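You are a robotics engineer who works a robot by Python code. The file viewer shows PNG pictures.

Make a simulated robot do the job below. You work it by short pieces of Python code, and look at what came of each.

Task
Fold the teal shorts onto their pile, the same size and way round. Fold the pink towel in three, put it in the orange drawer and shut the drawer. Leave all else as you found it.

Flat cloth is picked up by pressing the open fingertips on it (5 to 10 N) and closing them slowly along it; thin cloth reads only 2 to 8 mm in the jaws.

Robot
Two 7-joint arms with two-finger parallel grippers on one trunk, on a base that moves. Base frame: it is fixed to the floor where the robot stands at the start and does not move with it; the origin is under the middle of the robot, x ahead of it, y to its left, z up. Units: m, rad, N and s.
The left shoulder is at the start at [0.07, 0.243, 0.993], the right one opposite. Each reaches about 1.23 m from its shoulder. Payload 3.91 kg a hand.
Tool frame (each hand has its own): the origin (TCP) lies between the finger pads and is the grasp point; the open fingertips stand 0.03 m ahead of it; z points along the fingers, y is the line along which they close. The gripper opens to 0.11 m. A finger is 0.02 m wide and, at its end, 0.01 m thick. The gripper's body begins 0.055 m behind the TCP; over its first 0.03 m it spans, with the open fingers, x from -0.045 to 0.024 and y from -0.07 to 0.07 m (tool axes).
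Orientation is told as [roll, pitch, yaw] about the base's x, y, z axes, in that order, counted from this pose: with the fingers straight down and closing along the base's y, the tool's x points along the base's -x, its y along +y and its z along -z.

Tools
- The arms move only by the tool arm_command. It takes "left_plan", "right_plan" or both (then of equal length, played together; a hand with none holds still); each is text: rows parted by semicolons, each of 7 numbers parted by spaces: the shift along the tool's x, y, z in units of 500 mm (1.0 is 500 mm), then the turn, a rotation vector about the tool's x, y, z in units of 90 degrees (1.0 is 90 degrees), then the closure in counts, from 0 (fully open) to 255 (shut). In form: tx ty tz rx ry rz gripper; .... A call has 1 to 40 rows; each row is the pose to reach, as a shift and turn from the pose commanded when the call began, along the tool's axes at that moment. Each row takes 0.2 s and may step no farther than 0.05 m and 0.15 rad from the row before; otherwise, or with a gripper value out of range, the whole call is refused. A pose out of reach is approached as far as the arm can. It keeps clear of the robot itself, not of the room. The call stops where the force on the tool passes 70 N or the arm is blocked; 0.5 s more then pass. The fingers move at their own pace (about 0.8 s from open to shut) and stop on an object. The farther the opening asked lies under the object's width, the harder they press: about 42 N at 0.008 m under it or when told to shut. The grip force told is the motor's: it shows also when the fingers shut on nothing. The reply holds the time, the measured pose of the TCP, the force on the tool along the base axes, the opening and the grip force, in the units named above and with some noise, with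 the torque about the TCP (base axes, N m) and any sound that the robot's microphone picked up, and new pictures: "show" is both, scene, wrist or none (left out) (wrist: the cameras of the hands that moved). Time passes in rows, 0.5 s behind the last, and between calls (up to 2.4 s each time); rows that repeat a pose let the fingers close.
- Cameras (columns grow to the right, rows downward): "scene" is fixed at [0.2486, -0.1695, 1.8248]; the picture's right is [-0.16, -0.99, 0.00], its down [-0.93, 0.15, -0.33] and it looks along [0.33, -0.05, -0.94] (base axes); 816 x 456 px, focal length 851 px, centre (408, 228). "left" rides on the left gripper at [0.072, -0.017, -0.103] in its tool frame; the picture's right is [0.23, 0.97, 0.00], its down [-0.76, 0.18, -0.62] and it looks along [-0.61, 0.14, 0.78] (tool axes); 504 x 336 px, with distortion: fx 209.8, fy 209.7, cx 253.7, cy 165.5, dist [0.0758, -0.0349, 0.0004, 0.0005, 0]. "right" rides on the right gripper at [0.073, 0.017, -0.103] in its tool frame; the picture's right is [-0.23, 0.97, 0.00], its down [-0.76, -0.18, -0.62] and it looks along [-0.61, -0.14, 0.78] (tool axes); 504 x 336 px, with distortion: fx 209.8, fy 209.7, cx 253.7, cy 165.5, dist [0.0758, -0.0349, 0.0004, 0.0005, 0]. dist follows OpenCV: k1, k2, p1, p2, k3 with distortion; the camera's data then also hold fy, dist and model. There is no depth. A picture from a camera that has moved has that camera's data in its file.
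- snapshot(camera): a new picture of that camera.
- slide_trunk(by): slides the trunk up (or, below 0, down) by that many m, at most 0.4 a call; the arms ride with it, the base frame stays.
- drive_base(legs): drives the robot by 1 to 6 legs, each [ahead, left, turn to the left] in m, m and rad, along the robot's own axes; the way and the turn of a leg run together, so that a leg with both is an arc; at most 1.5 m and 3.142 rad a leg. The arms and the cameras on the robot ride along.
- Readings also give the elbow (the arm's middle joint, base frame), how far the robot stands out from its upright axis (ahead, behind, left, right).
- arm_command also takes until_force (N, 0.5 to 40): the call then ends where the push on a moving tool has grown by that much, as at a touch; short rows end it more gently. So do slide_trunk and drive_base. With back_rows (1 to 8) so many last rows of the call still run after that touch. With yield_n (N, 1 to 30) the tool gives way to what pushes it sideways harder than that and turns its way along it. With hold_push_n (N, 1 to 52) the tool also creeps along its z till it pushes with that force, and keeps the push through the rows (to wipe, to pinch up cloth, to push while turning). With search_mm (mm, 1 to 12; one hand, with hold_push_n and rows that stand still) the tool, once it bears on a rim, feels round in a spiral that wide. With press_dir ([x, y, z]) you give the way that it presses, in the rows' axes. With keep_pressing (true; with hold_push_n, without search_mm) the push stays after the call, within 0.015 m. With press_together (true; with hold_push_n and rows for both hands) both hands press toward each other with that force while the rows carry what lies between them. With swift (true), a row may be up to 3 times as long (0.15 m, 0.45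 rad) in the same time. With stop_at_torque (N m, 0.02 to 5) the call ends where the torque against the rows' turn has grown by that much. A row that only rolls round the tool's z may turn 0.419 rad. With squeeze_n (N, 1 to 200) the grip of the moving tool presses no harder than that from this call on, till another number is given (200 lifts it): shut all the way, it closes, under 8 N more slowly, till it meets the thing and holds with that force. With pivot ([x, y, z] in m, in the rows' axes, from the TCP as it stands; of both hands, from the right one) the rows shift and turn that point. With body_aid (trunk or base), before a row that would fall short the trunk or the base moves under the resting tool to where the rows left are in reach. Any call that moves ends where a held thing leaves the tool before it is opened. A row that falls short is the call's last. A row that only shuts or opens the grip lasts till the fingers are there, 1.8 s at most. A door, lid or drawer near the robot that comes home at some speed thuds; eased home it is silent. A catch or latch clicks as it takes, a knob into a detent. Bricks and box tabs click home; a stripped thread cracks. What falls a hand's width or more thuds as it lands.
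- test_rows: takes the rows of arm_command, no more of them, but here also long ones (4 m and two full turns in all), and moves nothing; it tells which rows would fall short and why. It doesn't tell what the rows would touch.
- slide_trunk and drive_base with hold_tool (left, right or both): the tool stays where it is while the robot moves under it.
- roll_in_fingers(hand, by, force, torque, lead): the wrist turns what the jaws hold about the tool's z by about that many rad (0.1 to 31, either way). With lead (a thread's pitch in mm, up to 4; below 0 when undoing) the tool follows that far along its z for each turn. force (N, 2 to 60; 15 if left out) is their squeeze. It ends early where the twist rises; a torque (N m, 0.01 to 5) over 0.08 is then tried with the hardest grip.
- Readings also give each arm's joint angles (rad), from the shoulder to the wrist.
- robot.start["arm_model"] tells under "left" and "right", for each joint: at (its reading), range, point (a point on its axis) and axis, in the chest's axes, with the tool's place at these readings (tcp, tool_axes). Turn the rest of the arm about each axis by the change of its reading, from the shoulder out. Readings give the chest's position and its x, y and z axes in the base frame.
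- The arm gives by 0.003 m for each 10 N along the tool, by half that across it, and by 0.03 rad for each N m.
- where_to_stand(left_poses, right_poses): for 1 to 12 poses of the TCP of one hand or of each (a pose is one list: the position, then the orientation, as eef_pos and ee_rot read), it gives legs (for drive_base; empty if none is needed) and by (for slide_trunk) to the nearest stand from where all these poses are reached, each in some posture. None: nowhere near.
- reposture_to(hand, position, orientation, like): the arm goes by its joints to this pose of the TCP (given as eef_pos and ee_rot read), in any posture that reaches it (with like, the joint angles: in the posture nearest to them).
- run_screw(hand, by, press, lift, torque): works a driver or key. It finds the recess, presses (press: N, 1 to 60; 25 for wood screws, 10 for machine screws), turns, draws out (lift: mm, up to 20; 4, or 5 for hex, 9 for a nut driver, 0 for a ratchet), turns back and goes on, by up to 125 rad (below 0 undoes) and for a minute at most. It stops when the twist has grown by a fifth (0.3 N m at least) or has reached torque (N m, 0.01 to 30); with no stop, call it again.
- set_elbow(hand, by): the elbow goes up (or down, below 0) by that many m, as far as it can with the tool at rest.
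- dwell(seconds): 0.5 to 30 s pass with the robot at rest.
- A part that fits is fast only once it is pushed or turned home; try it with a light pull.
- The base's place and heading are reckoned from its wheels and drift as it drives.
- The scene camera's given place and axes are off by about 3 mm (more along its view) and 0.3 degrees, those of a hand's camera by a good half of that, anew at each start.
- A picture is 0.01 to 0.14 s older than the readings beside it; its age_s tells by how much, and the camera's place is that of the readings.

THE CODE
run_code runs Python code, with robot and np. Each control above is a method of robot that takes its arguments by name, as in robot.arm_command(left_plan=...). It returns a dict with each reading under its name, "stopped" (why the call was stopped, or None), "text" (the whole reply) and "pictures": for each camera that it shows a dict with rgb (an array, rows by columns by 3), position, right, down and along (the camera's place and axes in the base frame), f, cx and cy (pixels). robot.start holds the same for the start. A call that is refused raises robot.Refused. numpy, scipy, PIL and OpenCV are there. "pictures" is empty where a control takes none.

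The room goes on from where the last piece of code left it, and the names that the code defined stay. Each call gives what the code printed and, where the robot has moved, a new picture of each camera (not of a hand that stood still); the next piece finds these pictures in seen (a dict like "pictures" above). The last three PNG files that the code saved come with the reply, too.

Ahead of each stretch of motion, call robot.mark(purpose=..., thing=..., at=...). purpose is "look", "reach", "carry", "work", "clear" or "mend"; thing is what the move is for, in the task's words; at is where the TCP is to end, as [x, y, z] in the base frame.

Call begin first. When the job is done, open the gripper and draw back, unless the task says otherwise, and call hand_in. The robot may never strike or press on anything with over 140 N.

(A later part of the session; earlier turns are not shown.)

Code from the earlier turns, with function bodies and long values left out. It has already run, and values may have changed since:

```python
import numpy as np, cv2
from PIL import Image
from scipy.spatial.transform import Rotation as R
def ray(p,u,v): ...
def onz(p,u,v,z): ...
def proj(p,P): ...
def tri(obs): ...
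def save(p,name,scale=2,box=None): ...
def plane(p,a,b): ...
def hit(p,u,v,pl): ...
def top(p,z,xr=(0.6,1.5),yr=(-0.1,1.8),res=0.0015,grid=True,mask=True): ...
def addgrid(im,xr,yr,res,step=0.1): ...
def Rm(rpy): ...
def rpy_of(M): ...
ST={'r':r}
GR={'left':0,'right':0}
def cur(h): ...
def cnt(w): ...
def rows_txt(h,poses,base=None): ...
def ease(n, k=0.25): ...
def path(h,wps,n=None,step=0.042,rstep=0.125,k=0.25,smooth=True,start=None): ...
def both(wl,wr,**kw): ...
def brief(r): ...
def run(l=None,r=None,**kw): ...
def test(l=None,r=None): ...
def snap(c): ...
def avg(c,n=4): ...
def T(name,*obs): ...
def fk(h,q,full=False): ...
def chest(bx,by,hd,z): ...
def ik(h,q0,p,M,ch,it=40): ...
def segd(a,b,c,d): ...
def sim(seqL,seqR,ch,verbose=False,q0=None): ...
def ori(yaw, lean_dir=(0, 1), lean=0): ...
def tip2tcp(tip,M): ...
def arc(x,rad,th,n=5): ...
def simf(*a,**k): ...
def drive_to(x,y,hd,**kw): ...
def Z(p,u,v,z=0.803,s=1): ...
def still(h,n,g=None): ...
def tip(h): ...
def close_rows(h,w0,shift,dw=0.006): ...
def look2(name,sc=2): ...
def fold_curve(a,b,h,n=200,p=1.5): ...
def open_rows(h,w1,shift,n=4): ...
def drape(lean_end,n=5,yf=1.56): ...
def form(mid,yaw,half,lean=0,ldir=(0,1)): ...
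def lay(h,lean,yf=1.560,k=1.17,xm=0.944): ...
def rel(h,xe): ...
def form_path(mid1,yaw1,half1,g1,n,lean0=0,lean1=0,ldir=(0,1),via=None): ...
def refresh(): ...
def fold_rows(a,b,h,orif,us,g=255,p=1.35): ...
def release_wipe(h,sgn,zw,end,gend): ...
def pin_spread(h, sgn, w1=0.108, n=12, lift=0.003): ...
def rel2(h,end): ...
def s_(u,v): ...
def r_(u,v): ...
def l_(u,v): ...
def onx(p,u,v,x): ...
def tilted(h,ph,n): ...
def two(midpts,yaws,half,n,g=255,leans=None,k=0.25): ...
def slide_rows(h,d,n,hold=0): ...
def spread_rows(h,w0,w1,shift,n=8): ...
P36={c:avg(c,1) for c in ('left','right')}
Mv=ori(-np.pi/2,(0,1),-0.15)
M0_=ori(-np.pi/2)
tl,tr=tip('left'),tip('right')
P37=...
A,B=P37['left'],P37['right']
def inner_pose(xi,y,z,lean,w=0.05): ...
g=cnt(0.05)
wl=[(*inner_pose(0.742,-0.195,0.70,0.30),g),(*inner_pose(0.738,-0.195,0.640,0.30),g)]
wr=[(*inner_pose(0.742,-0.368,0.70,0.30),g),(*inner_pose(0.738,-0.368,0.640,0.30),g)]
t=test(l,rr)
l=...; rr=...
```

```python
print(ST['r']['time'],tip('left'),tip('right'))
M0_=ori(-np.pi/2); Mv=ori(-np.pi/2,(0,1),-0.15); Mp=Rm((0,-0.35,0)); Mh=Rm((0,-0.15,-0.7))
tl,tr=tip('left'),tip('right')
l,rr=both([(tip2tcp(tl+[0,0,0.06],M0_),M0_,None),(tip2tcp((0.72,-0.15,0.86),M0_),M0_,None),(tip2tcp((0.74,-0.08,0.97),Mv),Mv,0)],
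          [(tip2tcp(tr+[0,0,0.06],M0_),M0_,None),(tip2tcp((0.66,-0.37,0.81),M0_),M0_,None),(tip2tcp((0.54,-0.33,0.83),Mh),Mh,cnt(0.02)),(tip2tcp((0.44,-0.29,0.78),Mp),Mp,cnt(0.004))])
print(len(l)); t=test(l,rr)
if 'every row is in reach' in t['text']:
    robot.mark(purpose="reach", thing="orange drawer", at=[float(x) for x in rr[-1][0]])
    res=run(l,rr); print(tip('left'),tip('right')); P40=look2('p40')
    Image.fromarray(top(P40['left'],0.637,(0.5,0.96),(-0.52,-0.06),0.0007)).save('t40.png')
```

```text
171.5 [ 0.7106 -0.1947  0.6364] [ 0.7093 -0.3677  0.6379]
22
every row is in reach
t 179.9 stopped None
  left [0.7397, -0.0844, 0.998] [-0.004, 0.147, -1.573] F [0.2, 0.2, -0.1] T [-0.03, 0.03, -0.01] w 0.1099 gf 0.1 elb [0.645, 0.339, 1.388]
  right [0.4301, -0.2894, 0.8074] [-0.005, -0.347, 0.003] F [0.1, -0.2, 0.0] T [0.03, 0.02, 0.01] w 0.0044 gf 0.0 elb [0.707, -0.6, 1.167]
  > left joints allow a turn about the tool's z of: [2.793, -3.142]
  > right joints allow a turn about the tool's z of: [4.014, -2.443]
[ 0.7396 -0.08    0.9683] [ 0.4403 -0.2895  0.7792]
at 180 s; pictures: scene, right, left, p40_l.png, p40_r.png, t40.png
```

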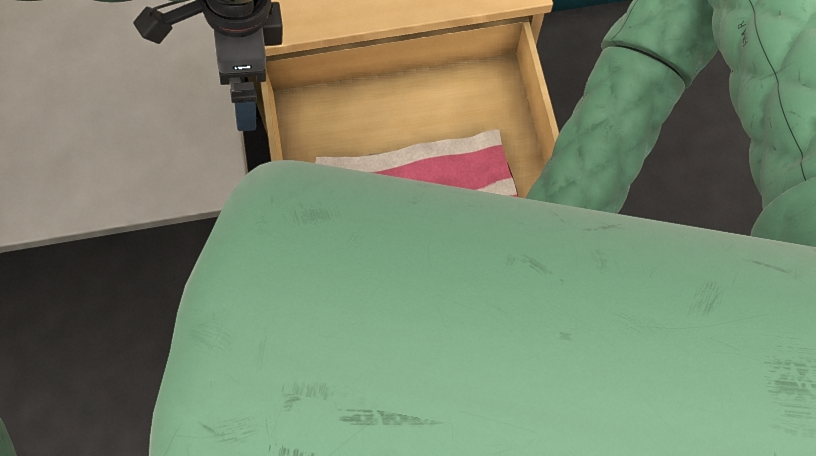

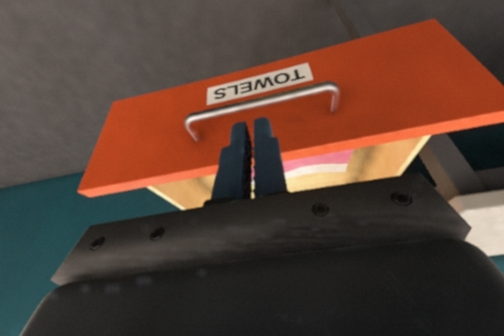

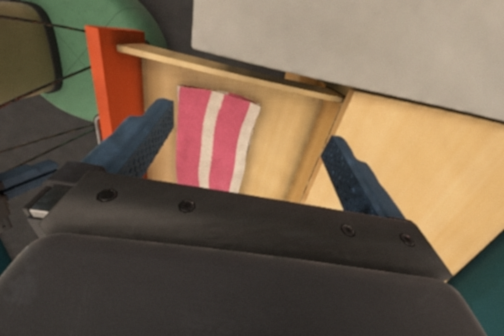

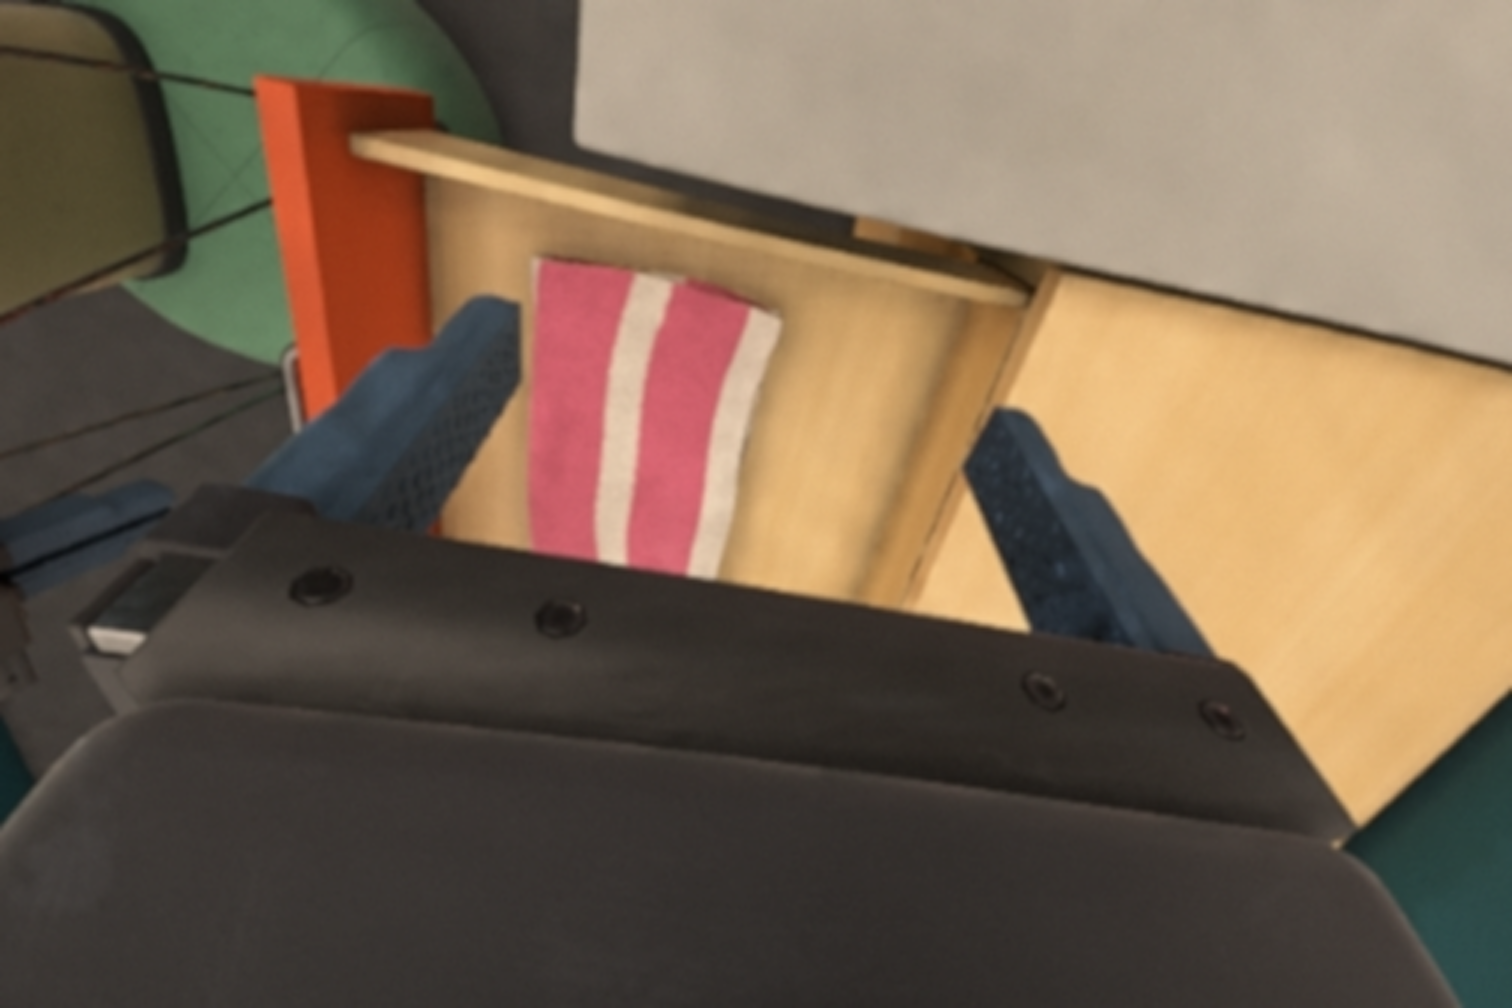

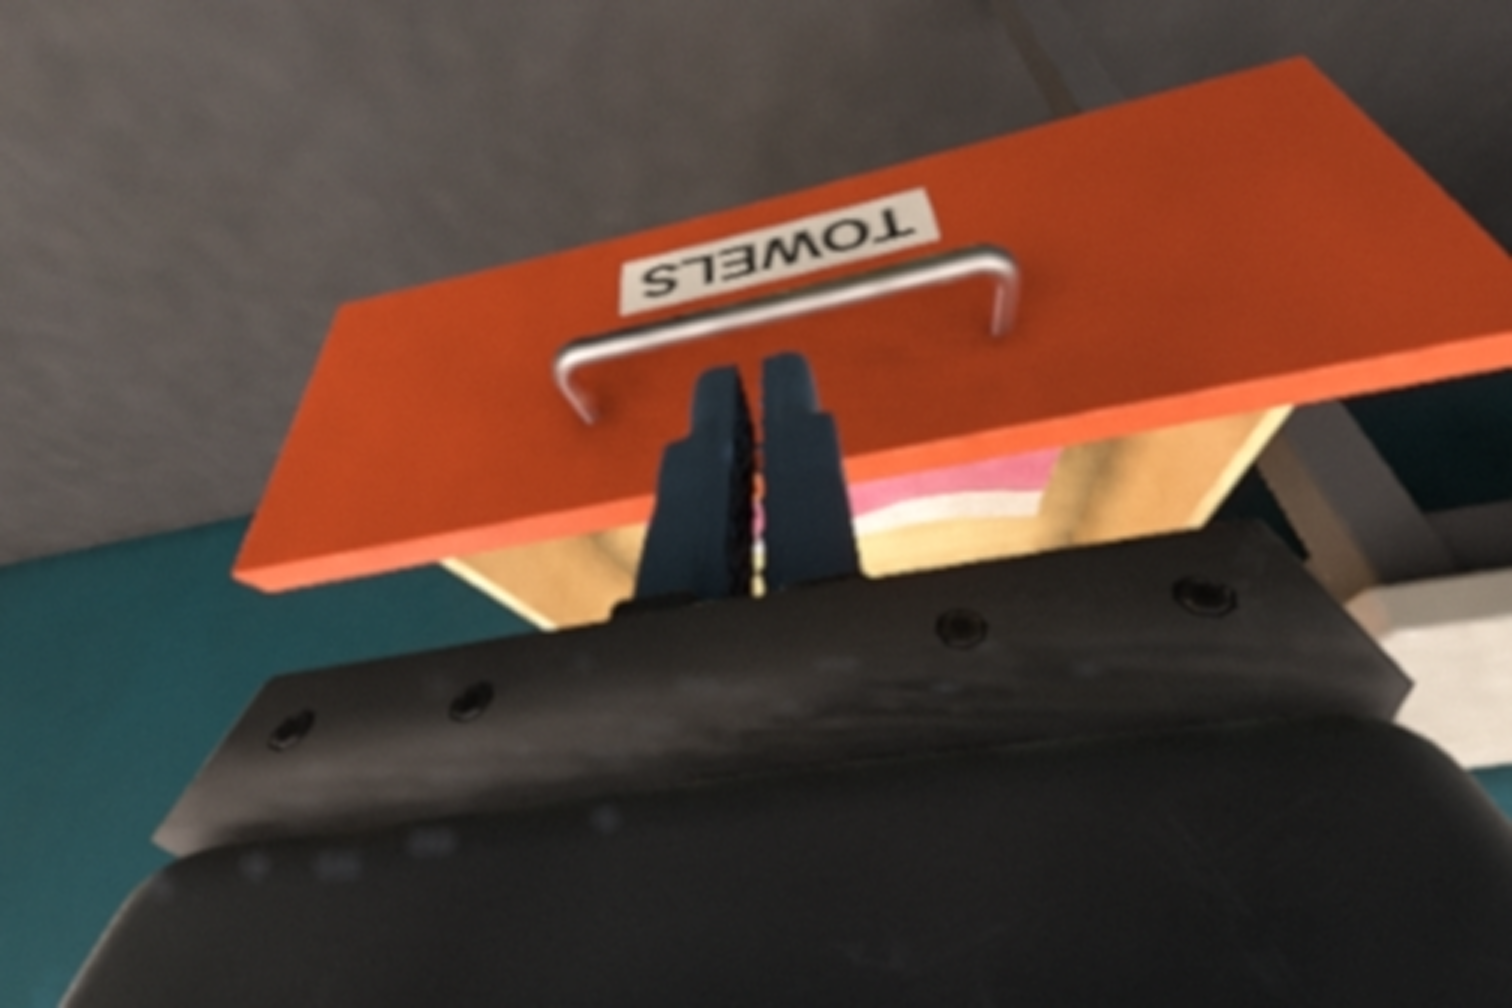

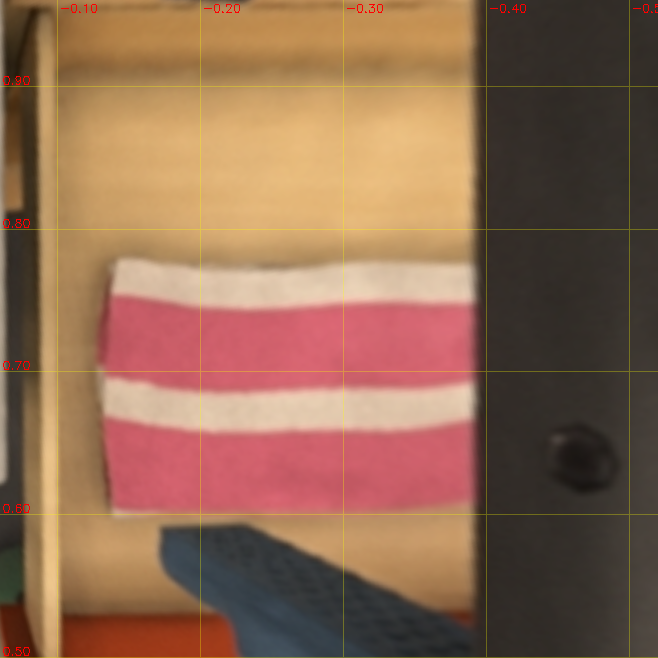

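```python
print(ST['r']['text'])
print(GR)
print(cur('right'), tip('right'))
```

```text
time: 179.9
left_eef_pos: [0.7397, -0.0844, 0.998]
left_ee_rot: [-0.004, 0.147, -1.573]
left_contact_force: [0.2, 0.2, -0.1]
left_ft_torque: [-0.03, 0.03, -0.01]
left_width: 0.1099
left_finger_force: 0.1
left_joint angles: [1.714, 0.702, -2.066, 2.164, 1.41, -1.323, -0.101]
left_elbow: [0.645, 0.339, 1.388]
right_eef_pos: [0.4301, -0.2894, 0.8074]
right_ee_rot: [-0.005, -0.347, 0.003]
right_contact_force: [0.1, -0.2, 0.0]
right_ft_torque: [0.03, 0.02, 0.01]
right_width: 0.0044
right_finger_force: 0.0
right_joint angles: [1.285, 0.284, -2.466, 2.45, -2.761, 1.552, -0.646]
right_elbow: [0.707, -0.6, 1.167]
left joints allow a turn about the tool's z of: [2.793, -3.142]
right joints allow a turn about the tool's z of: [4.014, -2.443]
trunk travel left (down, up): [-0.787, 0.153]
robot x, y, heading: [0.1395, -0.2259, -0.003]
stands out: [0.67, 0.27, 0.66, 0.46]
chest position: [0.1535, -0.2251, 1.343]
chest axes: [[1.0, -0.0013, -0.0088], [0.0013, 1.0, -0.0013], [0.0088, 0.0013, 1.0]]
{'left': np.float64(0.0), 'right': np.float64(246.0)}
(array([ 0.4301, -0.2894,  0.8074]), array([[-0.9404, -0.0013,  0.3401],
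       [-0.0028,  1.    , -0.004 ],
       [-0.3401, -0.0047, -0.9404]])) [ 0.4403 -0.2895  0.7792]
at 180 s; pictures: none, as the robot has not moved
```

```python
P41=look2('p41')
S41=avg('scene',2); save(S41,'s41.png',2)
print(ST['r']['right_eef_pos'],ST['r']['right_ee_rot'])
for k in ('position','right','down','along'): print(k,P41['right'][k],P41['left'][k])
```

```text
[0.4301, -0.2894, 0.8074] [-0.005, -0.347, 0.003]
position [ 0.3263 -0.2717  0.8795] [ 0.7233 -0.028   1.1115]
right [0.2125 0.9743 0.0741] [0.9744 0.2227 0.0301]
down [ 0.5042 -0.1743  0.8458] [ 0.1776 -0.8452  0.504 ]
along [ 0.837  -0.1424 -0.5283] [ 0.1376 -0.4858 -0.8632]
at 180 s; pictures: p41_l.png, p41_r.png, s41.png
```

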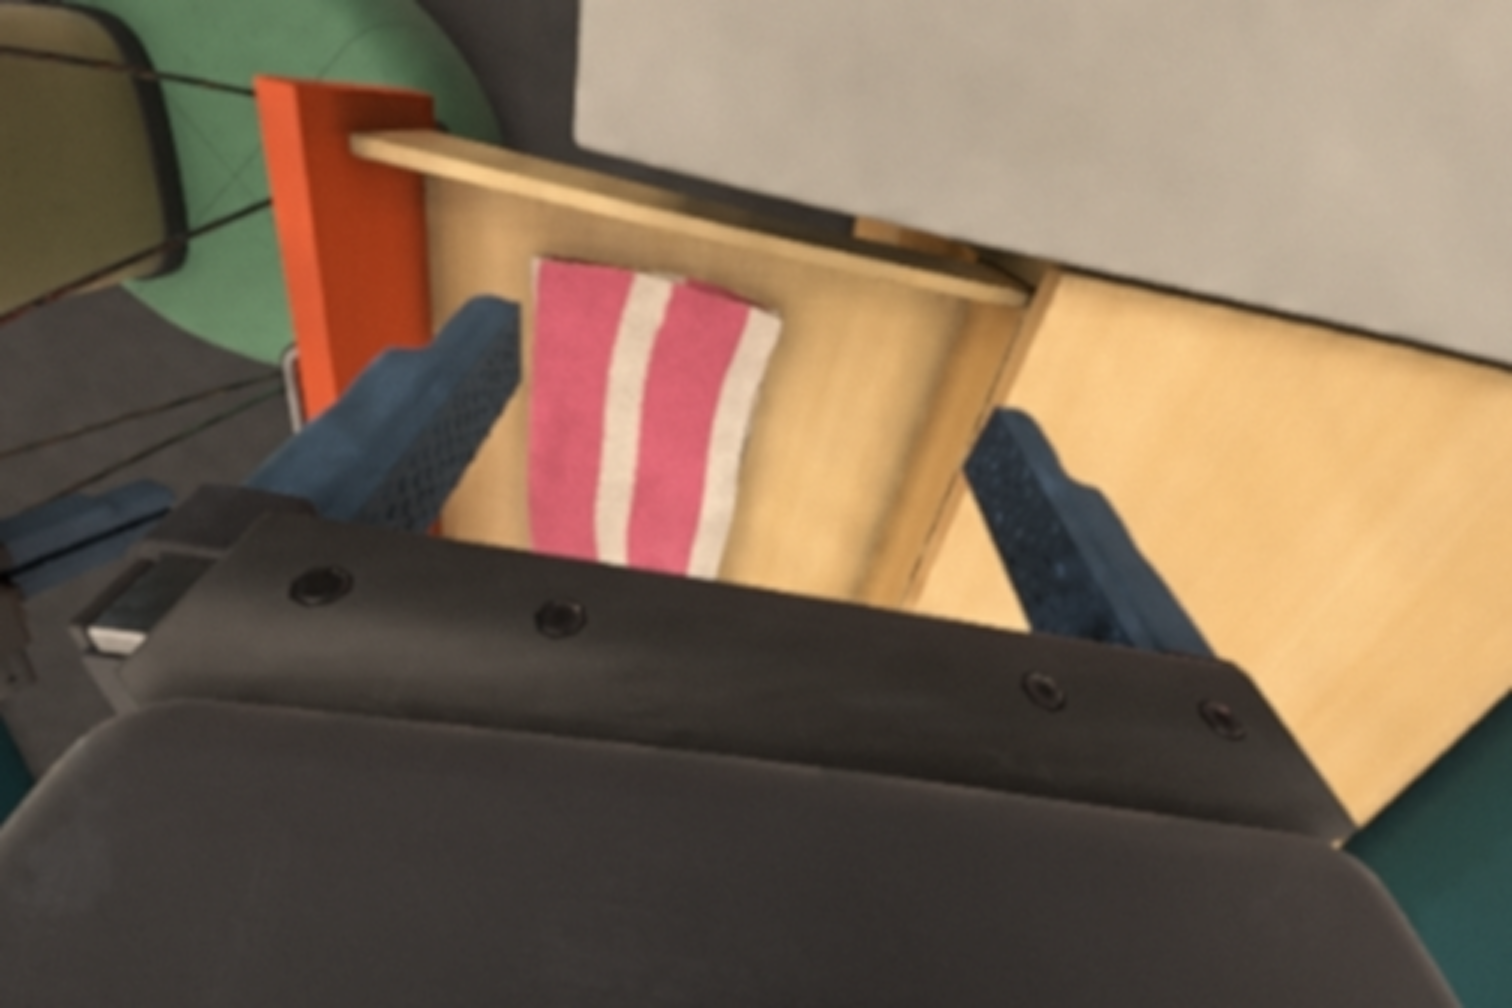

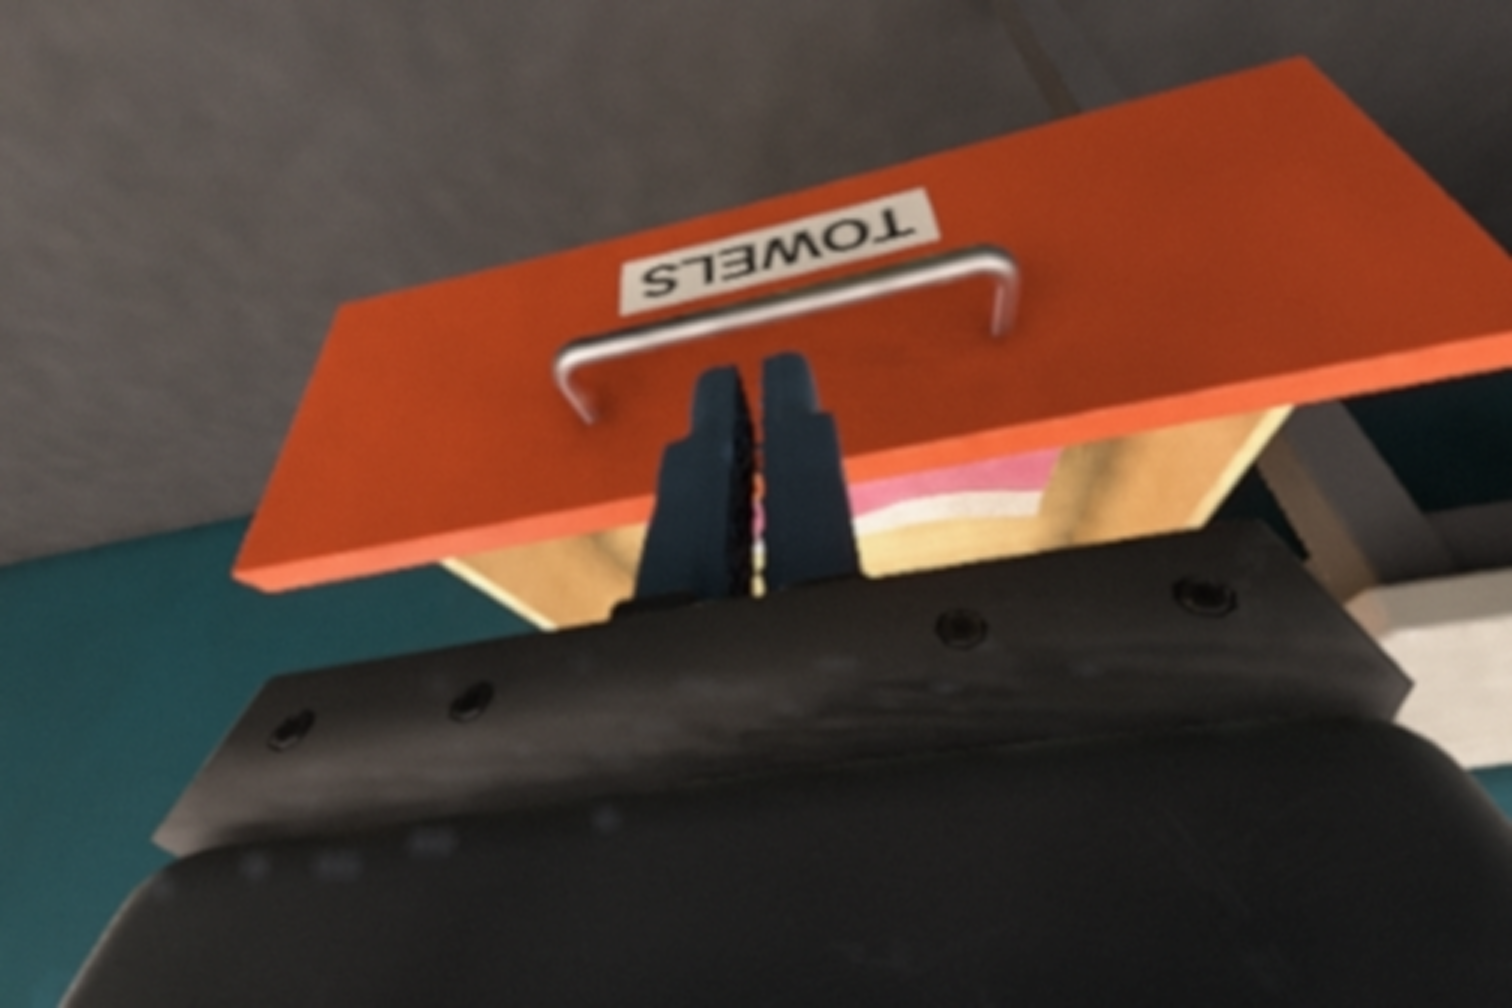

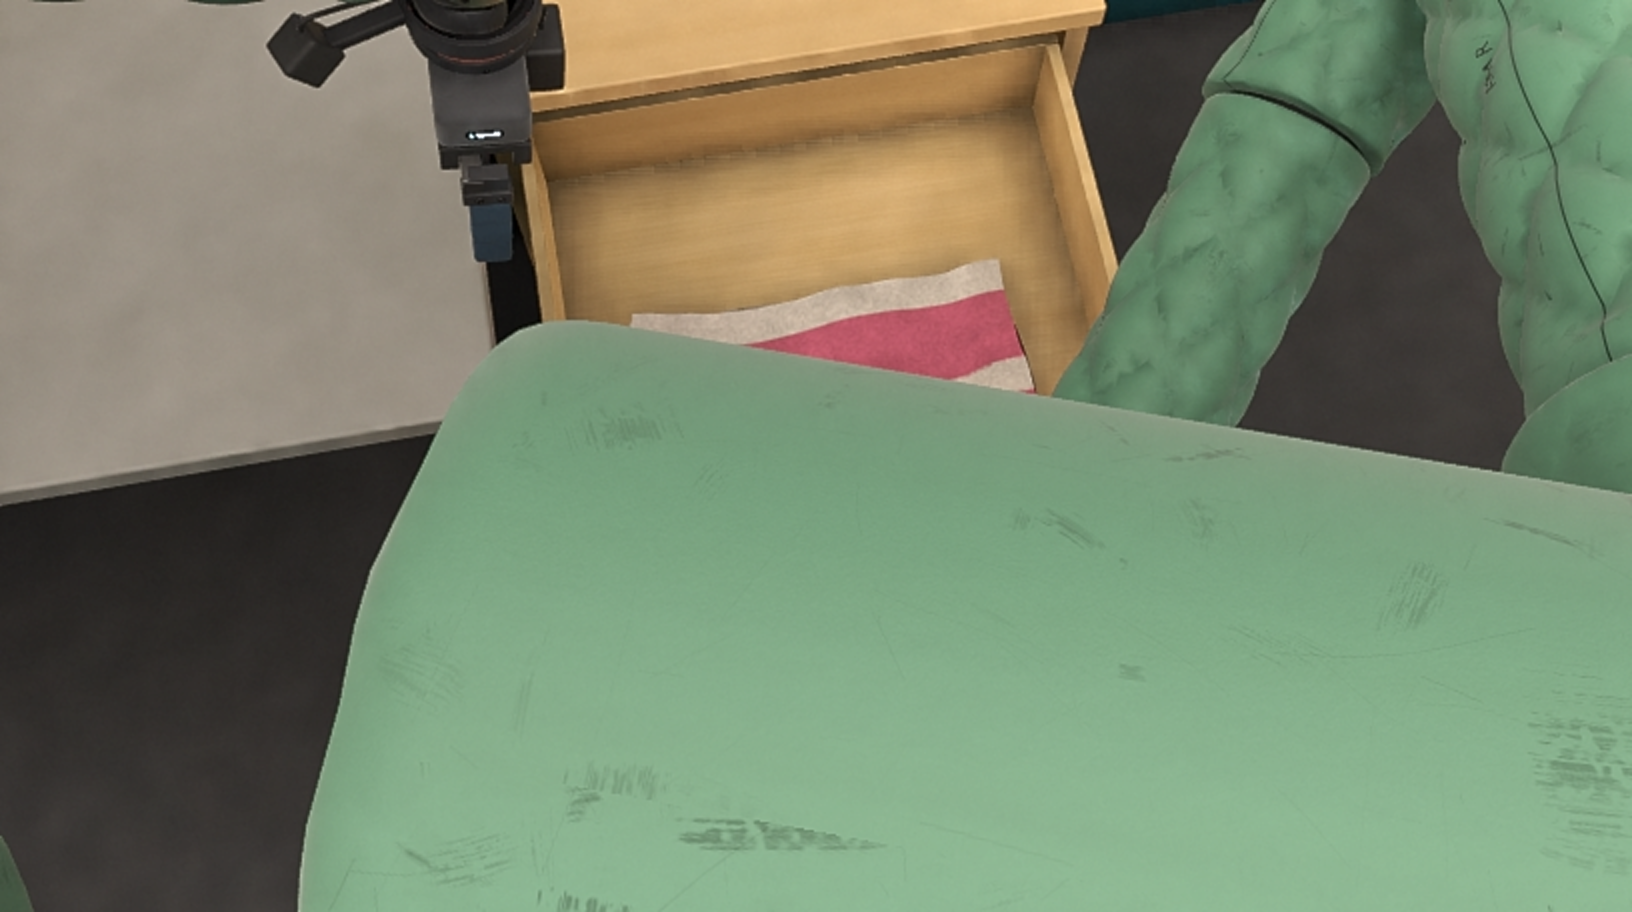

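```python
pr,pl=P41['right'],P41['left']
f=lambda u:u/3-1/3
hb=T('handle +y bend',(pr,1003,262),(pl,287,356))
c1=T('front top outer +y corner',(pr,1511,338),(pl,258,78)) if False else None
for nm,(u,v) in dict(m1=(590,418),m2=(1000,332),topR=(234,575),topMid=(870,455),botR=(340,305),botL=(1303,57)).items():
    print(nm,onx(pr,f(u),f(v),0.506))
for nm,(u,v) in dict(b1=(572,355),b2=(995,260),bm=(780,305)).items():
    print(nm,onx(pr,f(u),f(v),0.472))
print('left cam: front top corner',Z(pl,258,78,0.745,3),Z(pl,293,82,0.745,3))
```

```text
handle +y bend [ 0.4769 -0.2133  0.7129] [[-0.7, 0.5], [-0.2, -0.4]]
m1 [ 0.506  -0.3684  0.7152]
m2 [ 0.506  -0.2109  0.7147]
topR [ 0.506  -0.5082  0.7585]
topMid [ 0.506  -0.264   0.7569]
botR [ 0.506  -0.5096  0.6081]
botL [ 0.506  -0.0639  0.6028]
b1 [ 0.472  -0.3588  0.7161]
b2 [ 0.472  -0.2163  0.7162]
bm [ 0.472  -0.2848  0.714 ]
left cam: front top corner [ 0.5029 -0.0628  0.745 ] [ 0.5181 -0.0609  0.745 ]
at 180 s; pictures: none, as the robot has not moved
```

```python
Mp=Rm((0,-0.35,0))
yb=-0.288; zt=0.695
a=tip2tcp((0.446,yb,zt+0.004),Mp); b=tip2tcp((0.466,yb,zt),Mp); c=tip2tcp((0.466+0.34,yb,zt),Mp)
rows1=path('right',[(tip2tcp((0.441,yb,0.73),Mp),Mp,None),(a,Mp,None),(b,Mp,None)],n=7,k=0.2)
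rows2=path('right',[(c,Mp,None)],n=16,k=0.3,start=(b,Mp,GR['right']))
rows=rows1+rows2
print(np.round([r[0]+0.03*r[1][:,2] for r in rows],3))
e=tip2tcp((0.466+0.42,yb,zt),Mp)
t=test(None,rows+[(c+(e-c)*(i+1)/3,Mp,GR['right']) for i in range(3)])
if 'every row is in reach' in t['text']:
    robot.mark(purpose='work',thing='orange drawer',at=[float(v) for v in c])
    r=run(None,rows)
    print(r['text'])
    P42=look2('p42'); S42=avg('scene',2); save(S42,'s42.png',2)
```

```text
[[ 0.44  -0.289  0.77 ]
 [ 0.441 -0.288  0.754]
 [ 0.441 -0.288  0.737]
 [ 0.442 -0.288  0.719]
 [ 0.445 -0.288  0.702]
 [ 0.455 -0.288  0.696]
 [ 0.466 -0.288  0.695]
 [ 0.475 -0.288  0.695]
 [ 0.488 -0.288  0.695]
 [ 0.506 -0.288  0.695]
 [ 0.528 -0.288  0.695]
 [ 0.554 -0.288  0.695]
 [ 0.581 -0.288  0.695]
 [ 0.609 -0.288  0.695]
 [ 0.636 -0.288  0.695]
 [ 0.663 -0.288  0.695]
 [ 0.691 -0.288  0.695]
 [ 0.718 -0.288  0.695]
 [ 0.744 -0.288  0.695]
 [ 0.766 -0.288  0.695]
 [ 0.784 -0.288  0.695]
 [ 0.797 -0.288  0.695]
 [ 0.806 -0.288  0.695]]
every row is in reach
t 184.9 stopped None
  left [0.74, -0.0844, 0.9974] [-0.004, 0.147, -1.573] F [0.5, 0.1, -0.1] T [-0.02, 0.07, 0.0] w 0.1099 gf 0.1 elb [0.644, 0.34, 1.388]
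  right [0.7952, -0.2882, 0.7213] [-0.005, -0.344, 0.003] F [-2.7, 0.0, -1.6] T [-0.03, 0.07, 0.0] w 0.0041 gf 0.0 elb [0.69, -0.686, 1.209]
  > right joints allow a turn about the tool's z of: [5.236, -1.92]
time: 184.9
left_eef_pos: [0.74, -0.0844, 0.9974]
left_ee_rot: [-0.004, 0.147, -1.573]
left_contact_force: [0.5, 0.1, -0.1]
left_ft_torque: [-0.02, 0.07, 0.0]
left_width: 0.1099
left_finger_force: 0.1
left_joint angles: [1.716, 0.703, -2.066, 2.168, 1.41, -1.323, -0.099]
left_elbow: [0.644, 0.34, 1.388]
right_eef_pos: [0.7952, -0.2882, 0.7213]
right_ee_rot: [-0.005, -0.344, 0.003]
right_contact_force: [-2.7, 0.0, -1.6]
right_ft_torque: [-0.03, 0.07, 0.0]
right_width: 0.0041
right_finger_force: 0.0
right_joint angles: [1.344, 0.464, -2.196, 1.826, -2.452, 1.0, -1.328]
right_elbow: [0.69, -0.686, 1.209]
right joints allow a turn about the tool's z of: [5.236, -1.92]
trunk travel left (down, up): [-0.787, 0.153]
robot x, y, heading: [0.1395, -0.2259, -0.003]
stands out: [0.68, 0.27, 0.66, 0.55]
chest position: [0.1551, -0.2258, 1.3418]
chest axes: [[0.9999, -0.0014, -0.0099], [0.0014, 1.0, -0.0008], [0.0099, 0.0008, 1.0]]
at 185 s; pictures: scene, right, p42_l.png, p42_r.png, s42.png
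```

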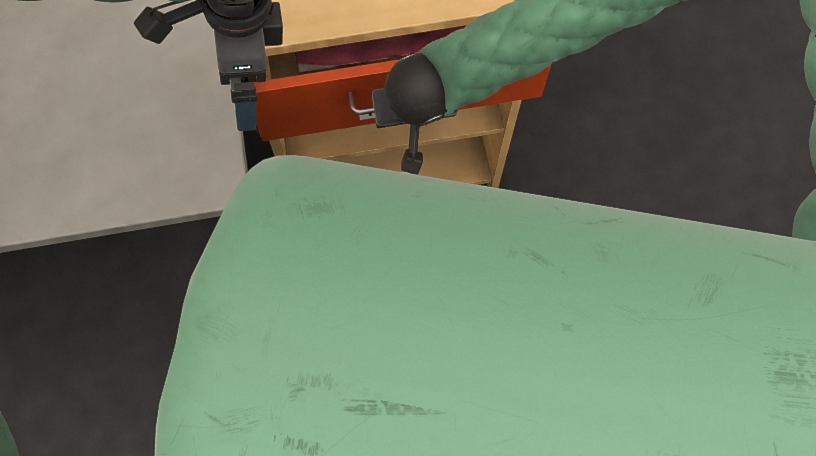

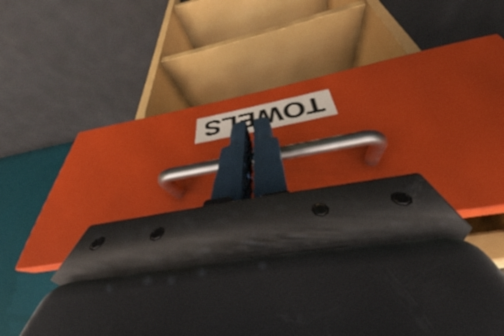

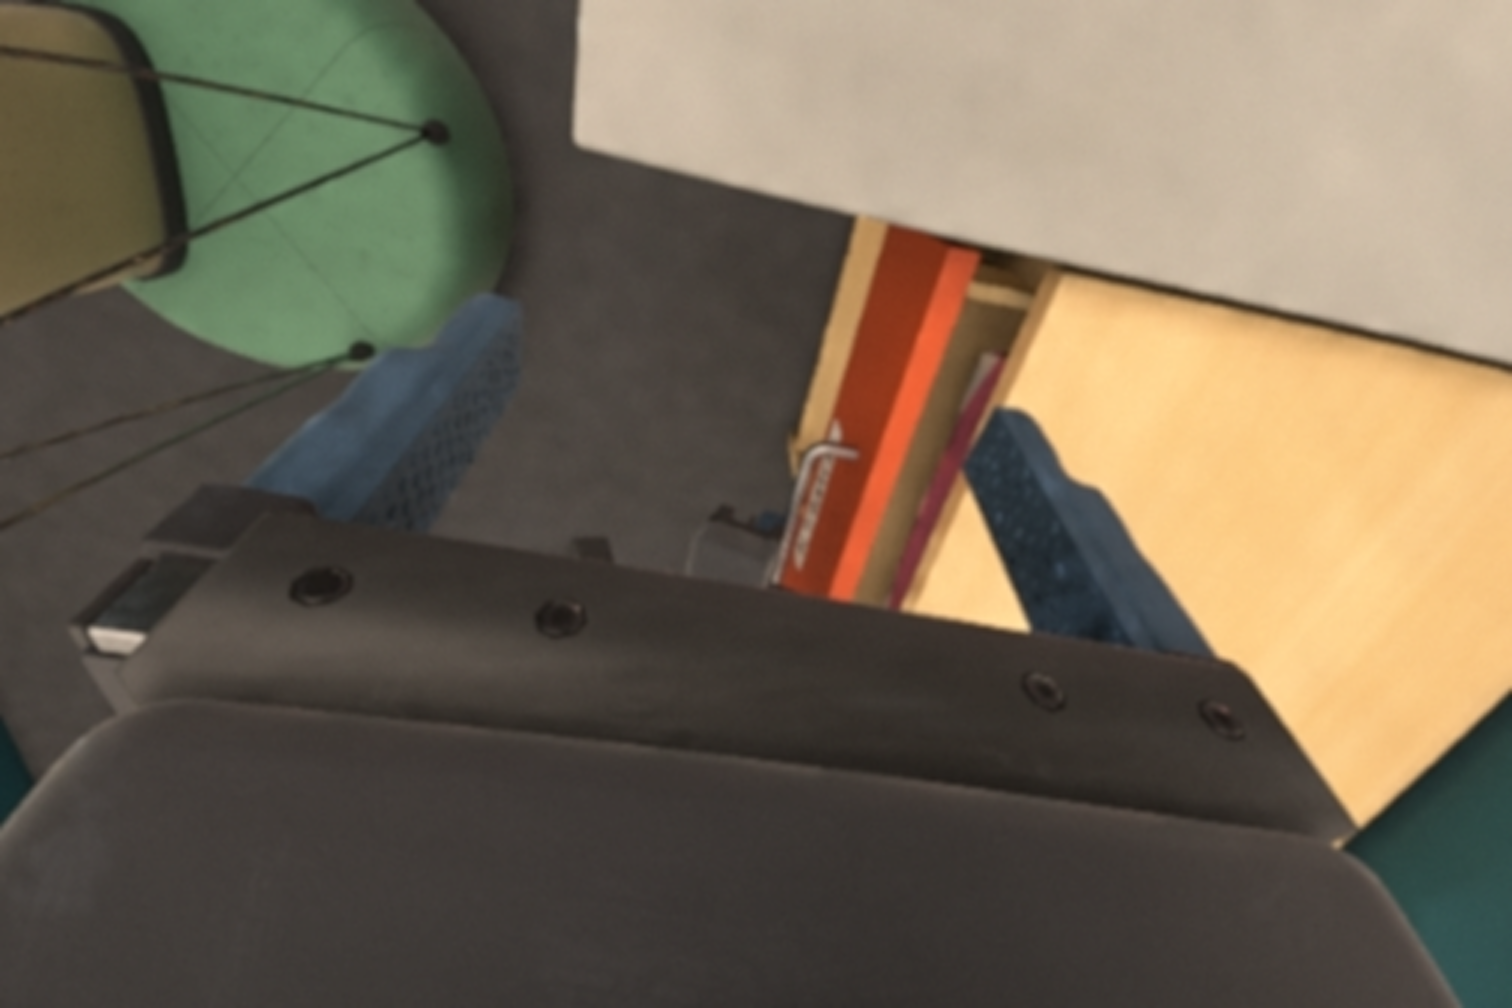

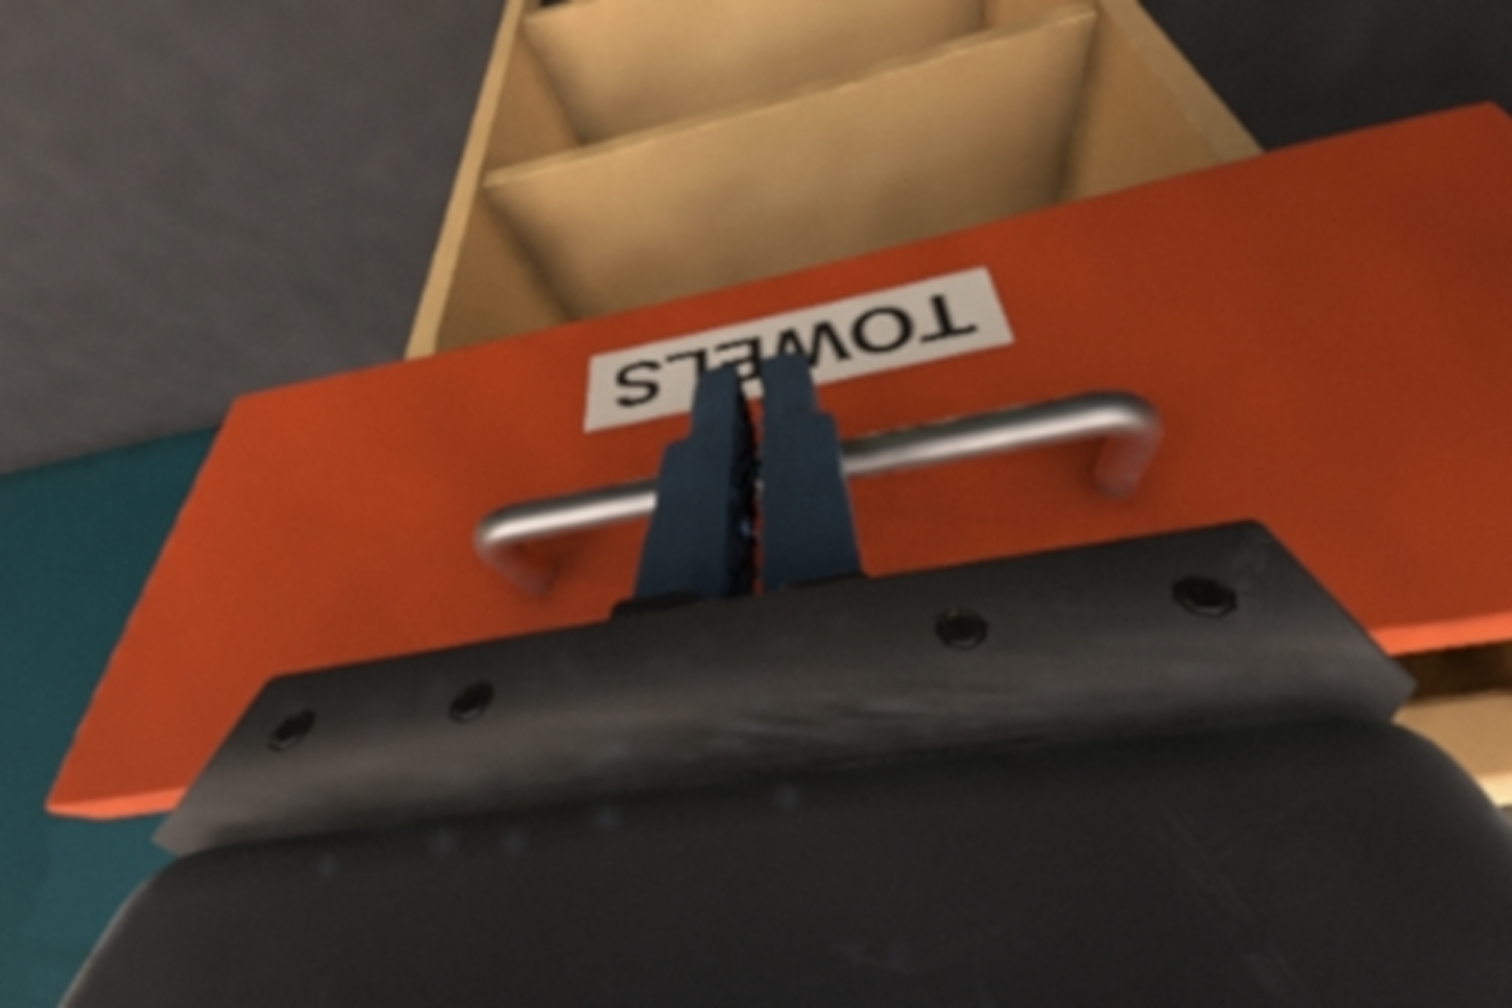

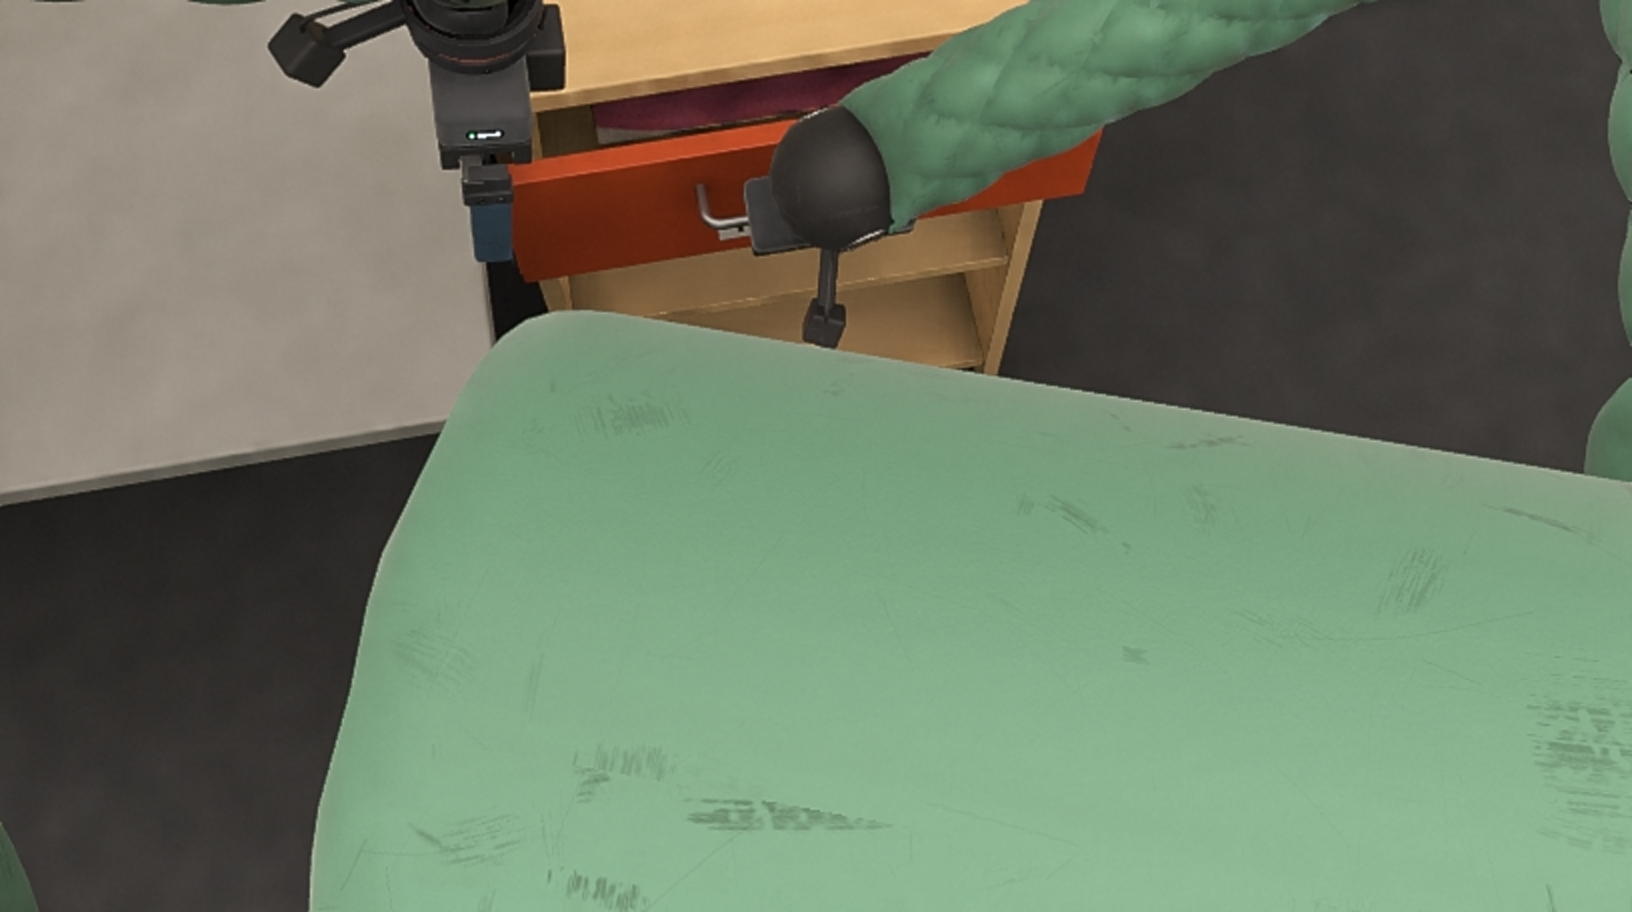

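```python
pl=P42['left']
print('towel near-left corner before',Z(P41['left'],535,258,0.632,3),' now',Z(pl,982,353,0.632,3))
print('front top outer/inner',Z(pl,948,250,0.755,3),Z(pl,979,254,0.755,3))
print('top edge',Z(pl,1060,272,0.775,3),Z(pl,925,605,0.775,3))
save(pl,'z1.png',8,(290,70,370,210)); save(S42,'z2.png',6,(260,10,470,110))
```

```text
towel near-left corner before [ 0.5993 -0.1401  0.632 ]  now [ 0.9382 -0.1355  0.632 ]
front top outer/inner [ 0.8429 -0.0598  0.755 ] [ 0.8598 -0.0582  0.755 ]
top edge [ 0.8959 -0.0562  0.775 ] [ 0.9059 -0.2774  0.775 ]
at 185 s; pictures: z1.png, z2.png
```

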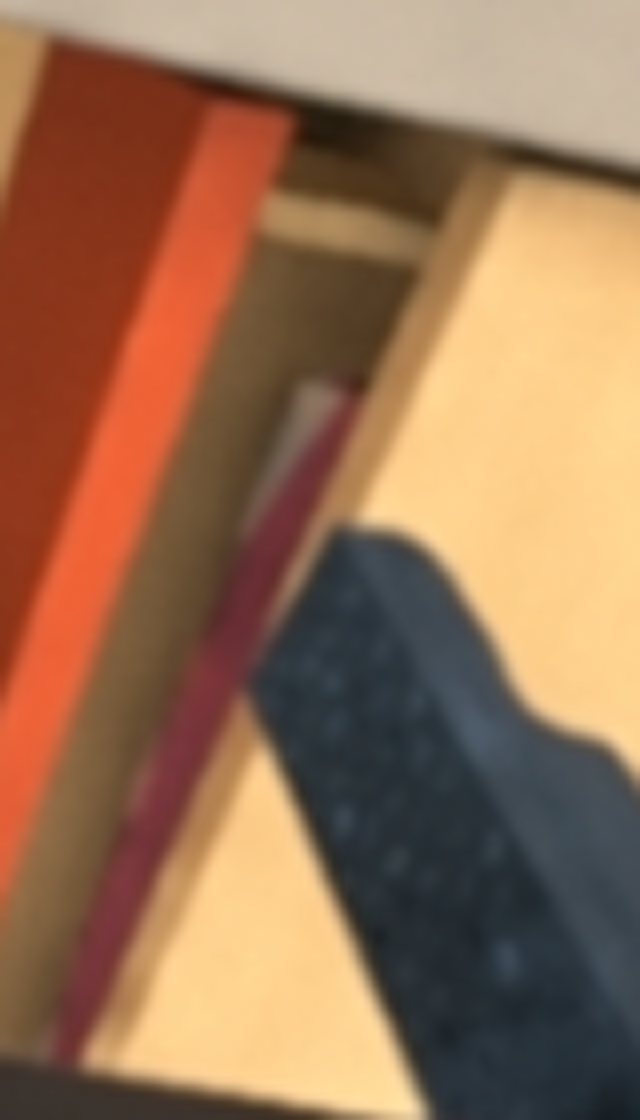

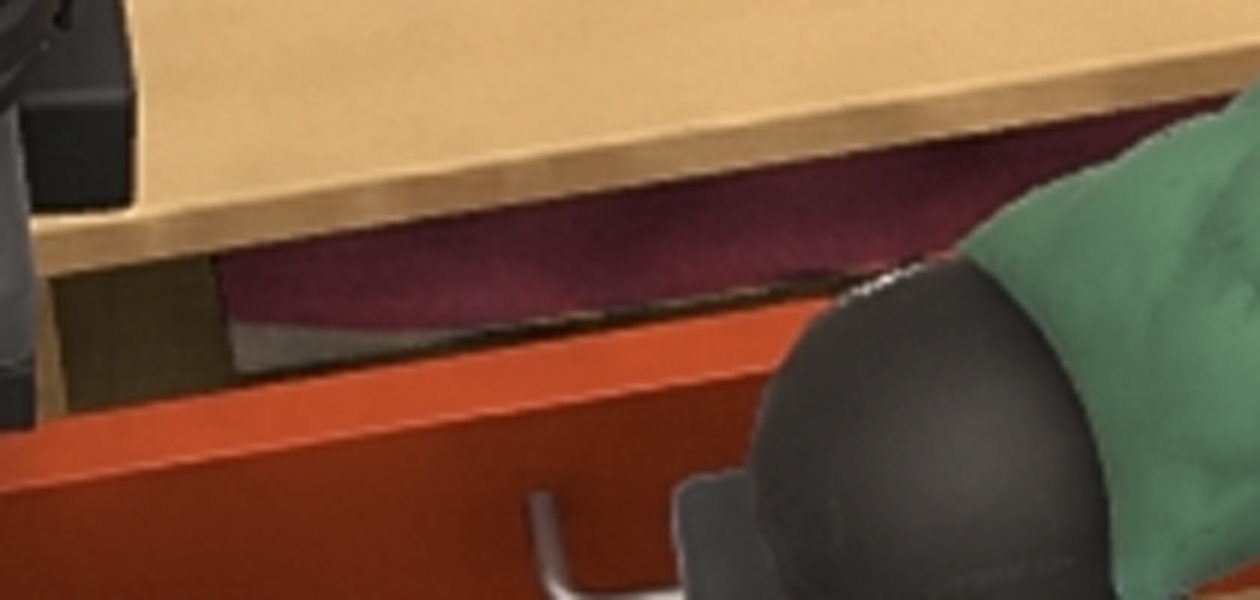

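```python
p,M=cur('right')
robot.mark(purpose='work',thing='orange drawer',at=[float(p[0]+0.058),float(p[1]),float(p[2])])
r=run(None,slide_rows('right',(0.08,0,0),16),until_force=15)
print(r['text']); print(tip('right'))
P43=look2('p43'); S43=avg('scene',2); save(S43,'s43.png',4,(200,0,600,220))
```

```text
t 188.2 stopped stopped in row 13 (right hand): the force on the tool changed by as much as was asked; the commanded pose now lies on the row's line, as far along as the tool got
  left [0.7406, -0.0844, 0.997] [-0.004, 0.147, -1.573] F [0.2, -0.1, -0.1] T [0.02, 0.03, -0.01] w 0.1099 gf 0.1 elb [0.644, 0.34, 1.388]
  right [0.8478, -0.2885, 0.7205] [-0.005, -0.342, 0.003] F [-3.6, 0.1, -3.4] T [-0.01, 0.01, 0.03] w 0.0044 gf 0.1 elb [0.699, -0.6729, 1.219]
  > right joints allow a turn about the tool's z of: [5.236, -1.92]
  > heard: thud
  > stopped in row 13 (right hand): the force on the tool changed by as much as was asked; the commanded pose now lies on the row's line, as far along as the tool got
time: 188.2
left_eef_pos: [0.7406, -0.0844, 0.997]
left_ee_rot: [-0.004, 0.147, -1.573]
left_contact_force: [0.2, -0.1, -0.1]
left_ft_torque: [0.02, 0.03, -0.01]
left_width: 0.1099
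left_finger_force: 0.1
left_joint angles: [1.716, 0.703, -2.066, 2.168, 1.41, -1.323, -0.099]
left_elbow: [0.644, 0.34, 1.388]
right_eef_pos: [0.8478, -0.2885, 0.7205]
right_ee_rot: [-0.005, -0.342, 0.003]
right_contact_force: [-3.6, 0.1, -3.4]
right_ft_torque: [-0.01, 0.01, 0.03]
right_width: 0.0044
right_finger_force: 0.1
right_joint angles: [1.365, 0.44, -2.19, 1.723, -2.37, 0.935, -1.412]
right_elbow: [0.699, -0.6729, 1.219]
right joints allow a turn about the tool's z of: [5.236, -1.92]
trunk travel left (down, up): [-0.787, 0.153]
robot x, y, heading: [0.1396, -0.2259, -0.003]
stands out: [0.73, 0.27, 0.66, 0.54]
chest position: [0.156, -0.2258, 1.3418]
chest axes: [[0.9999, -0.0013, -0.0105], [0.0013, 1.0, -0.0008], [0.0105, 0.0008, 0.9999]]
heard: thud
stopped in row 13 (right hand): the force on the tool changed by as much as was asked; the commanded pose now lies on the row's line, as far along as the tool got
[ 0.8579 -0.2886  0.6922]
at 188 s; pictures: scene, right, p43_l.png, p43_r.png, s43.png
```

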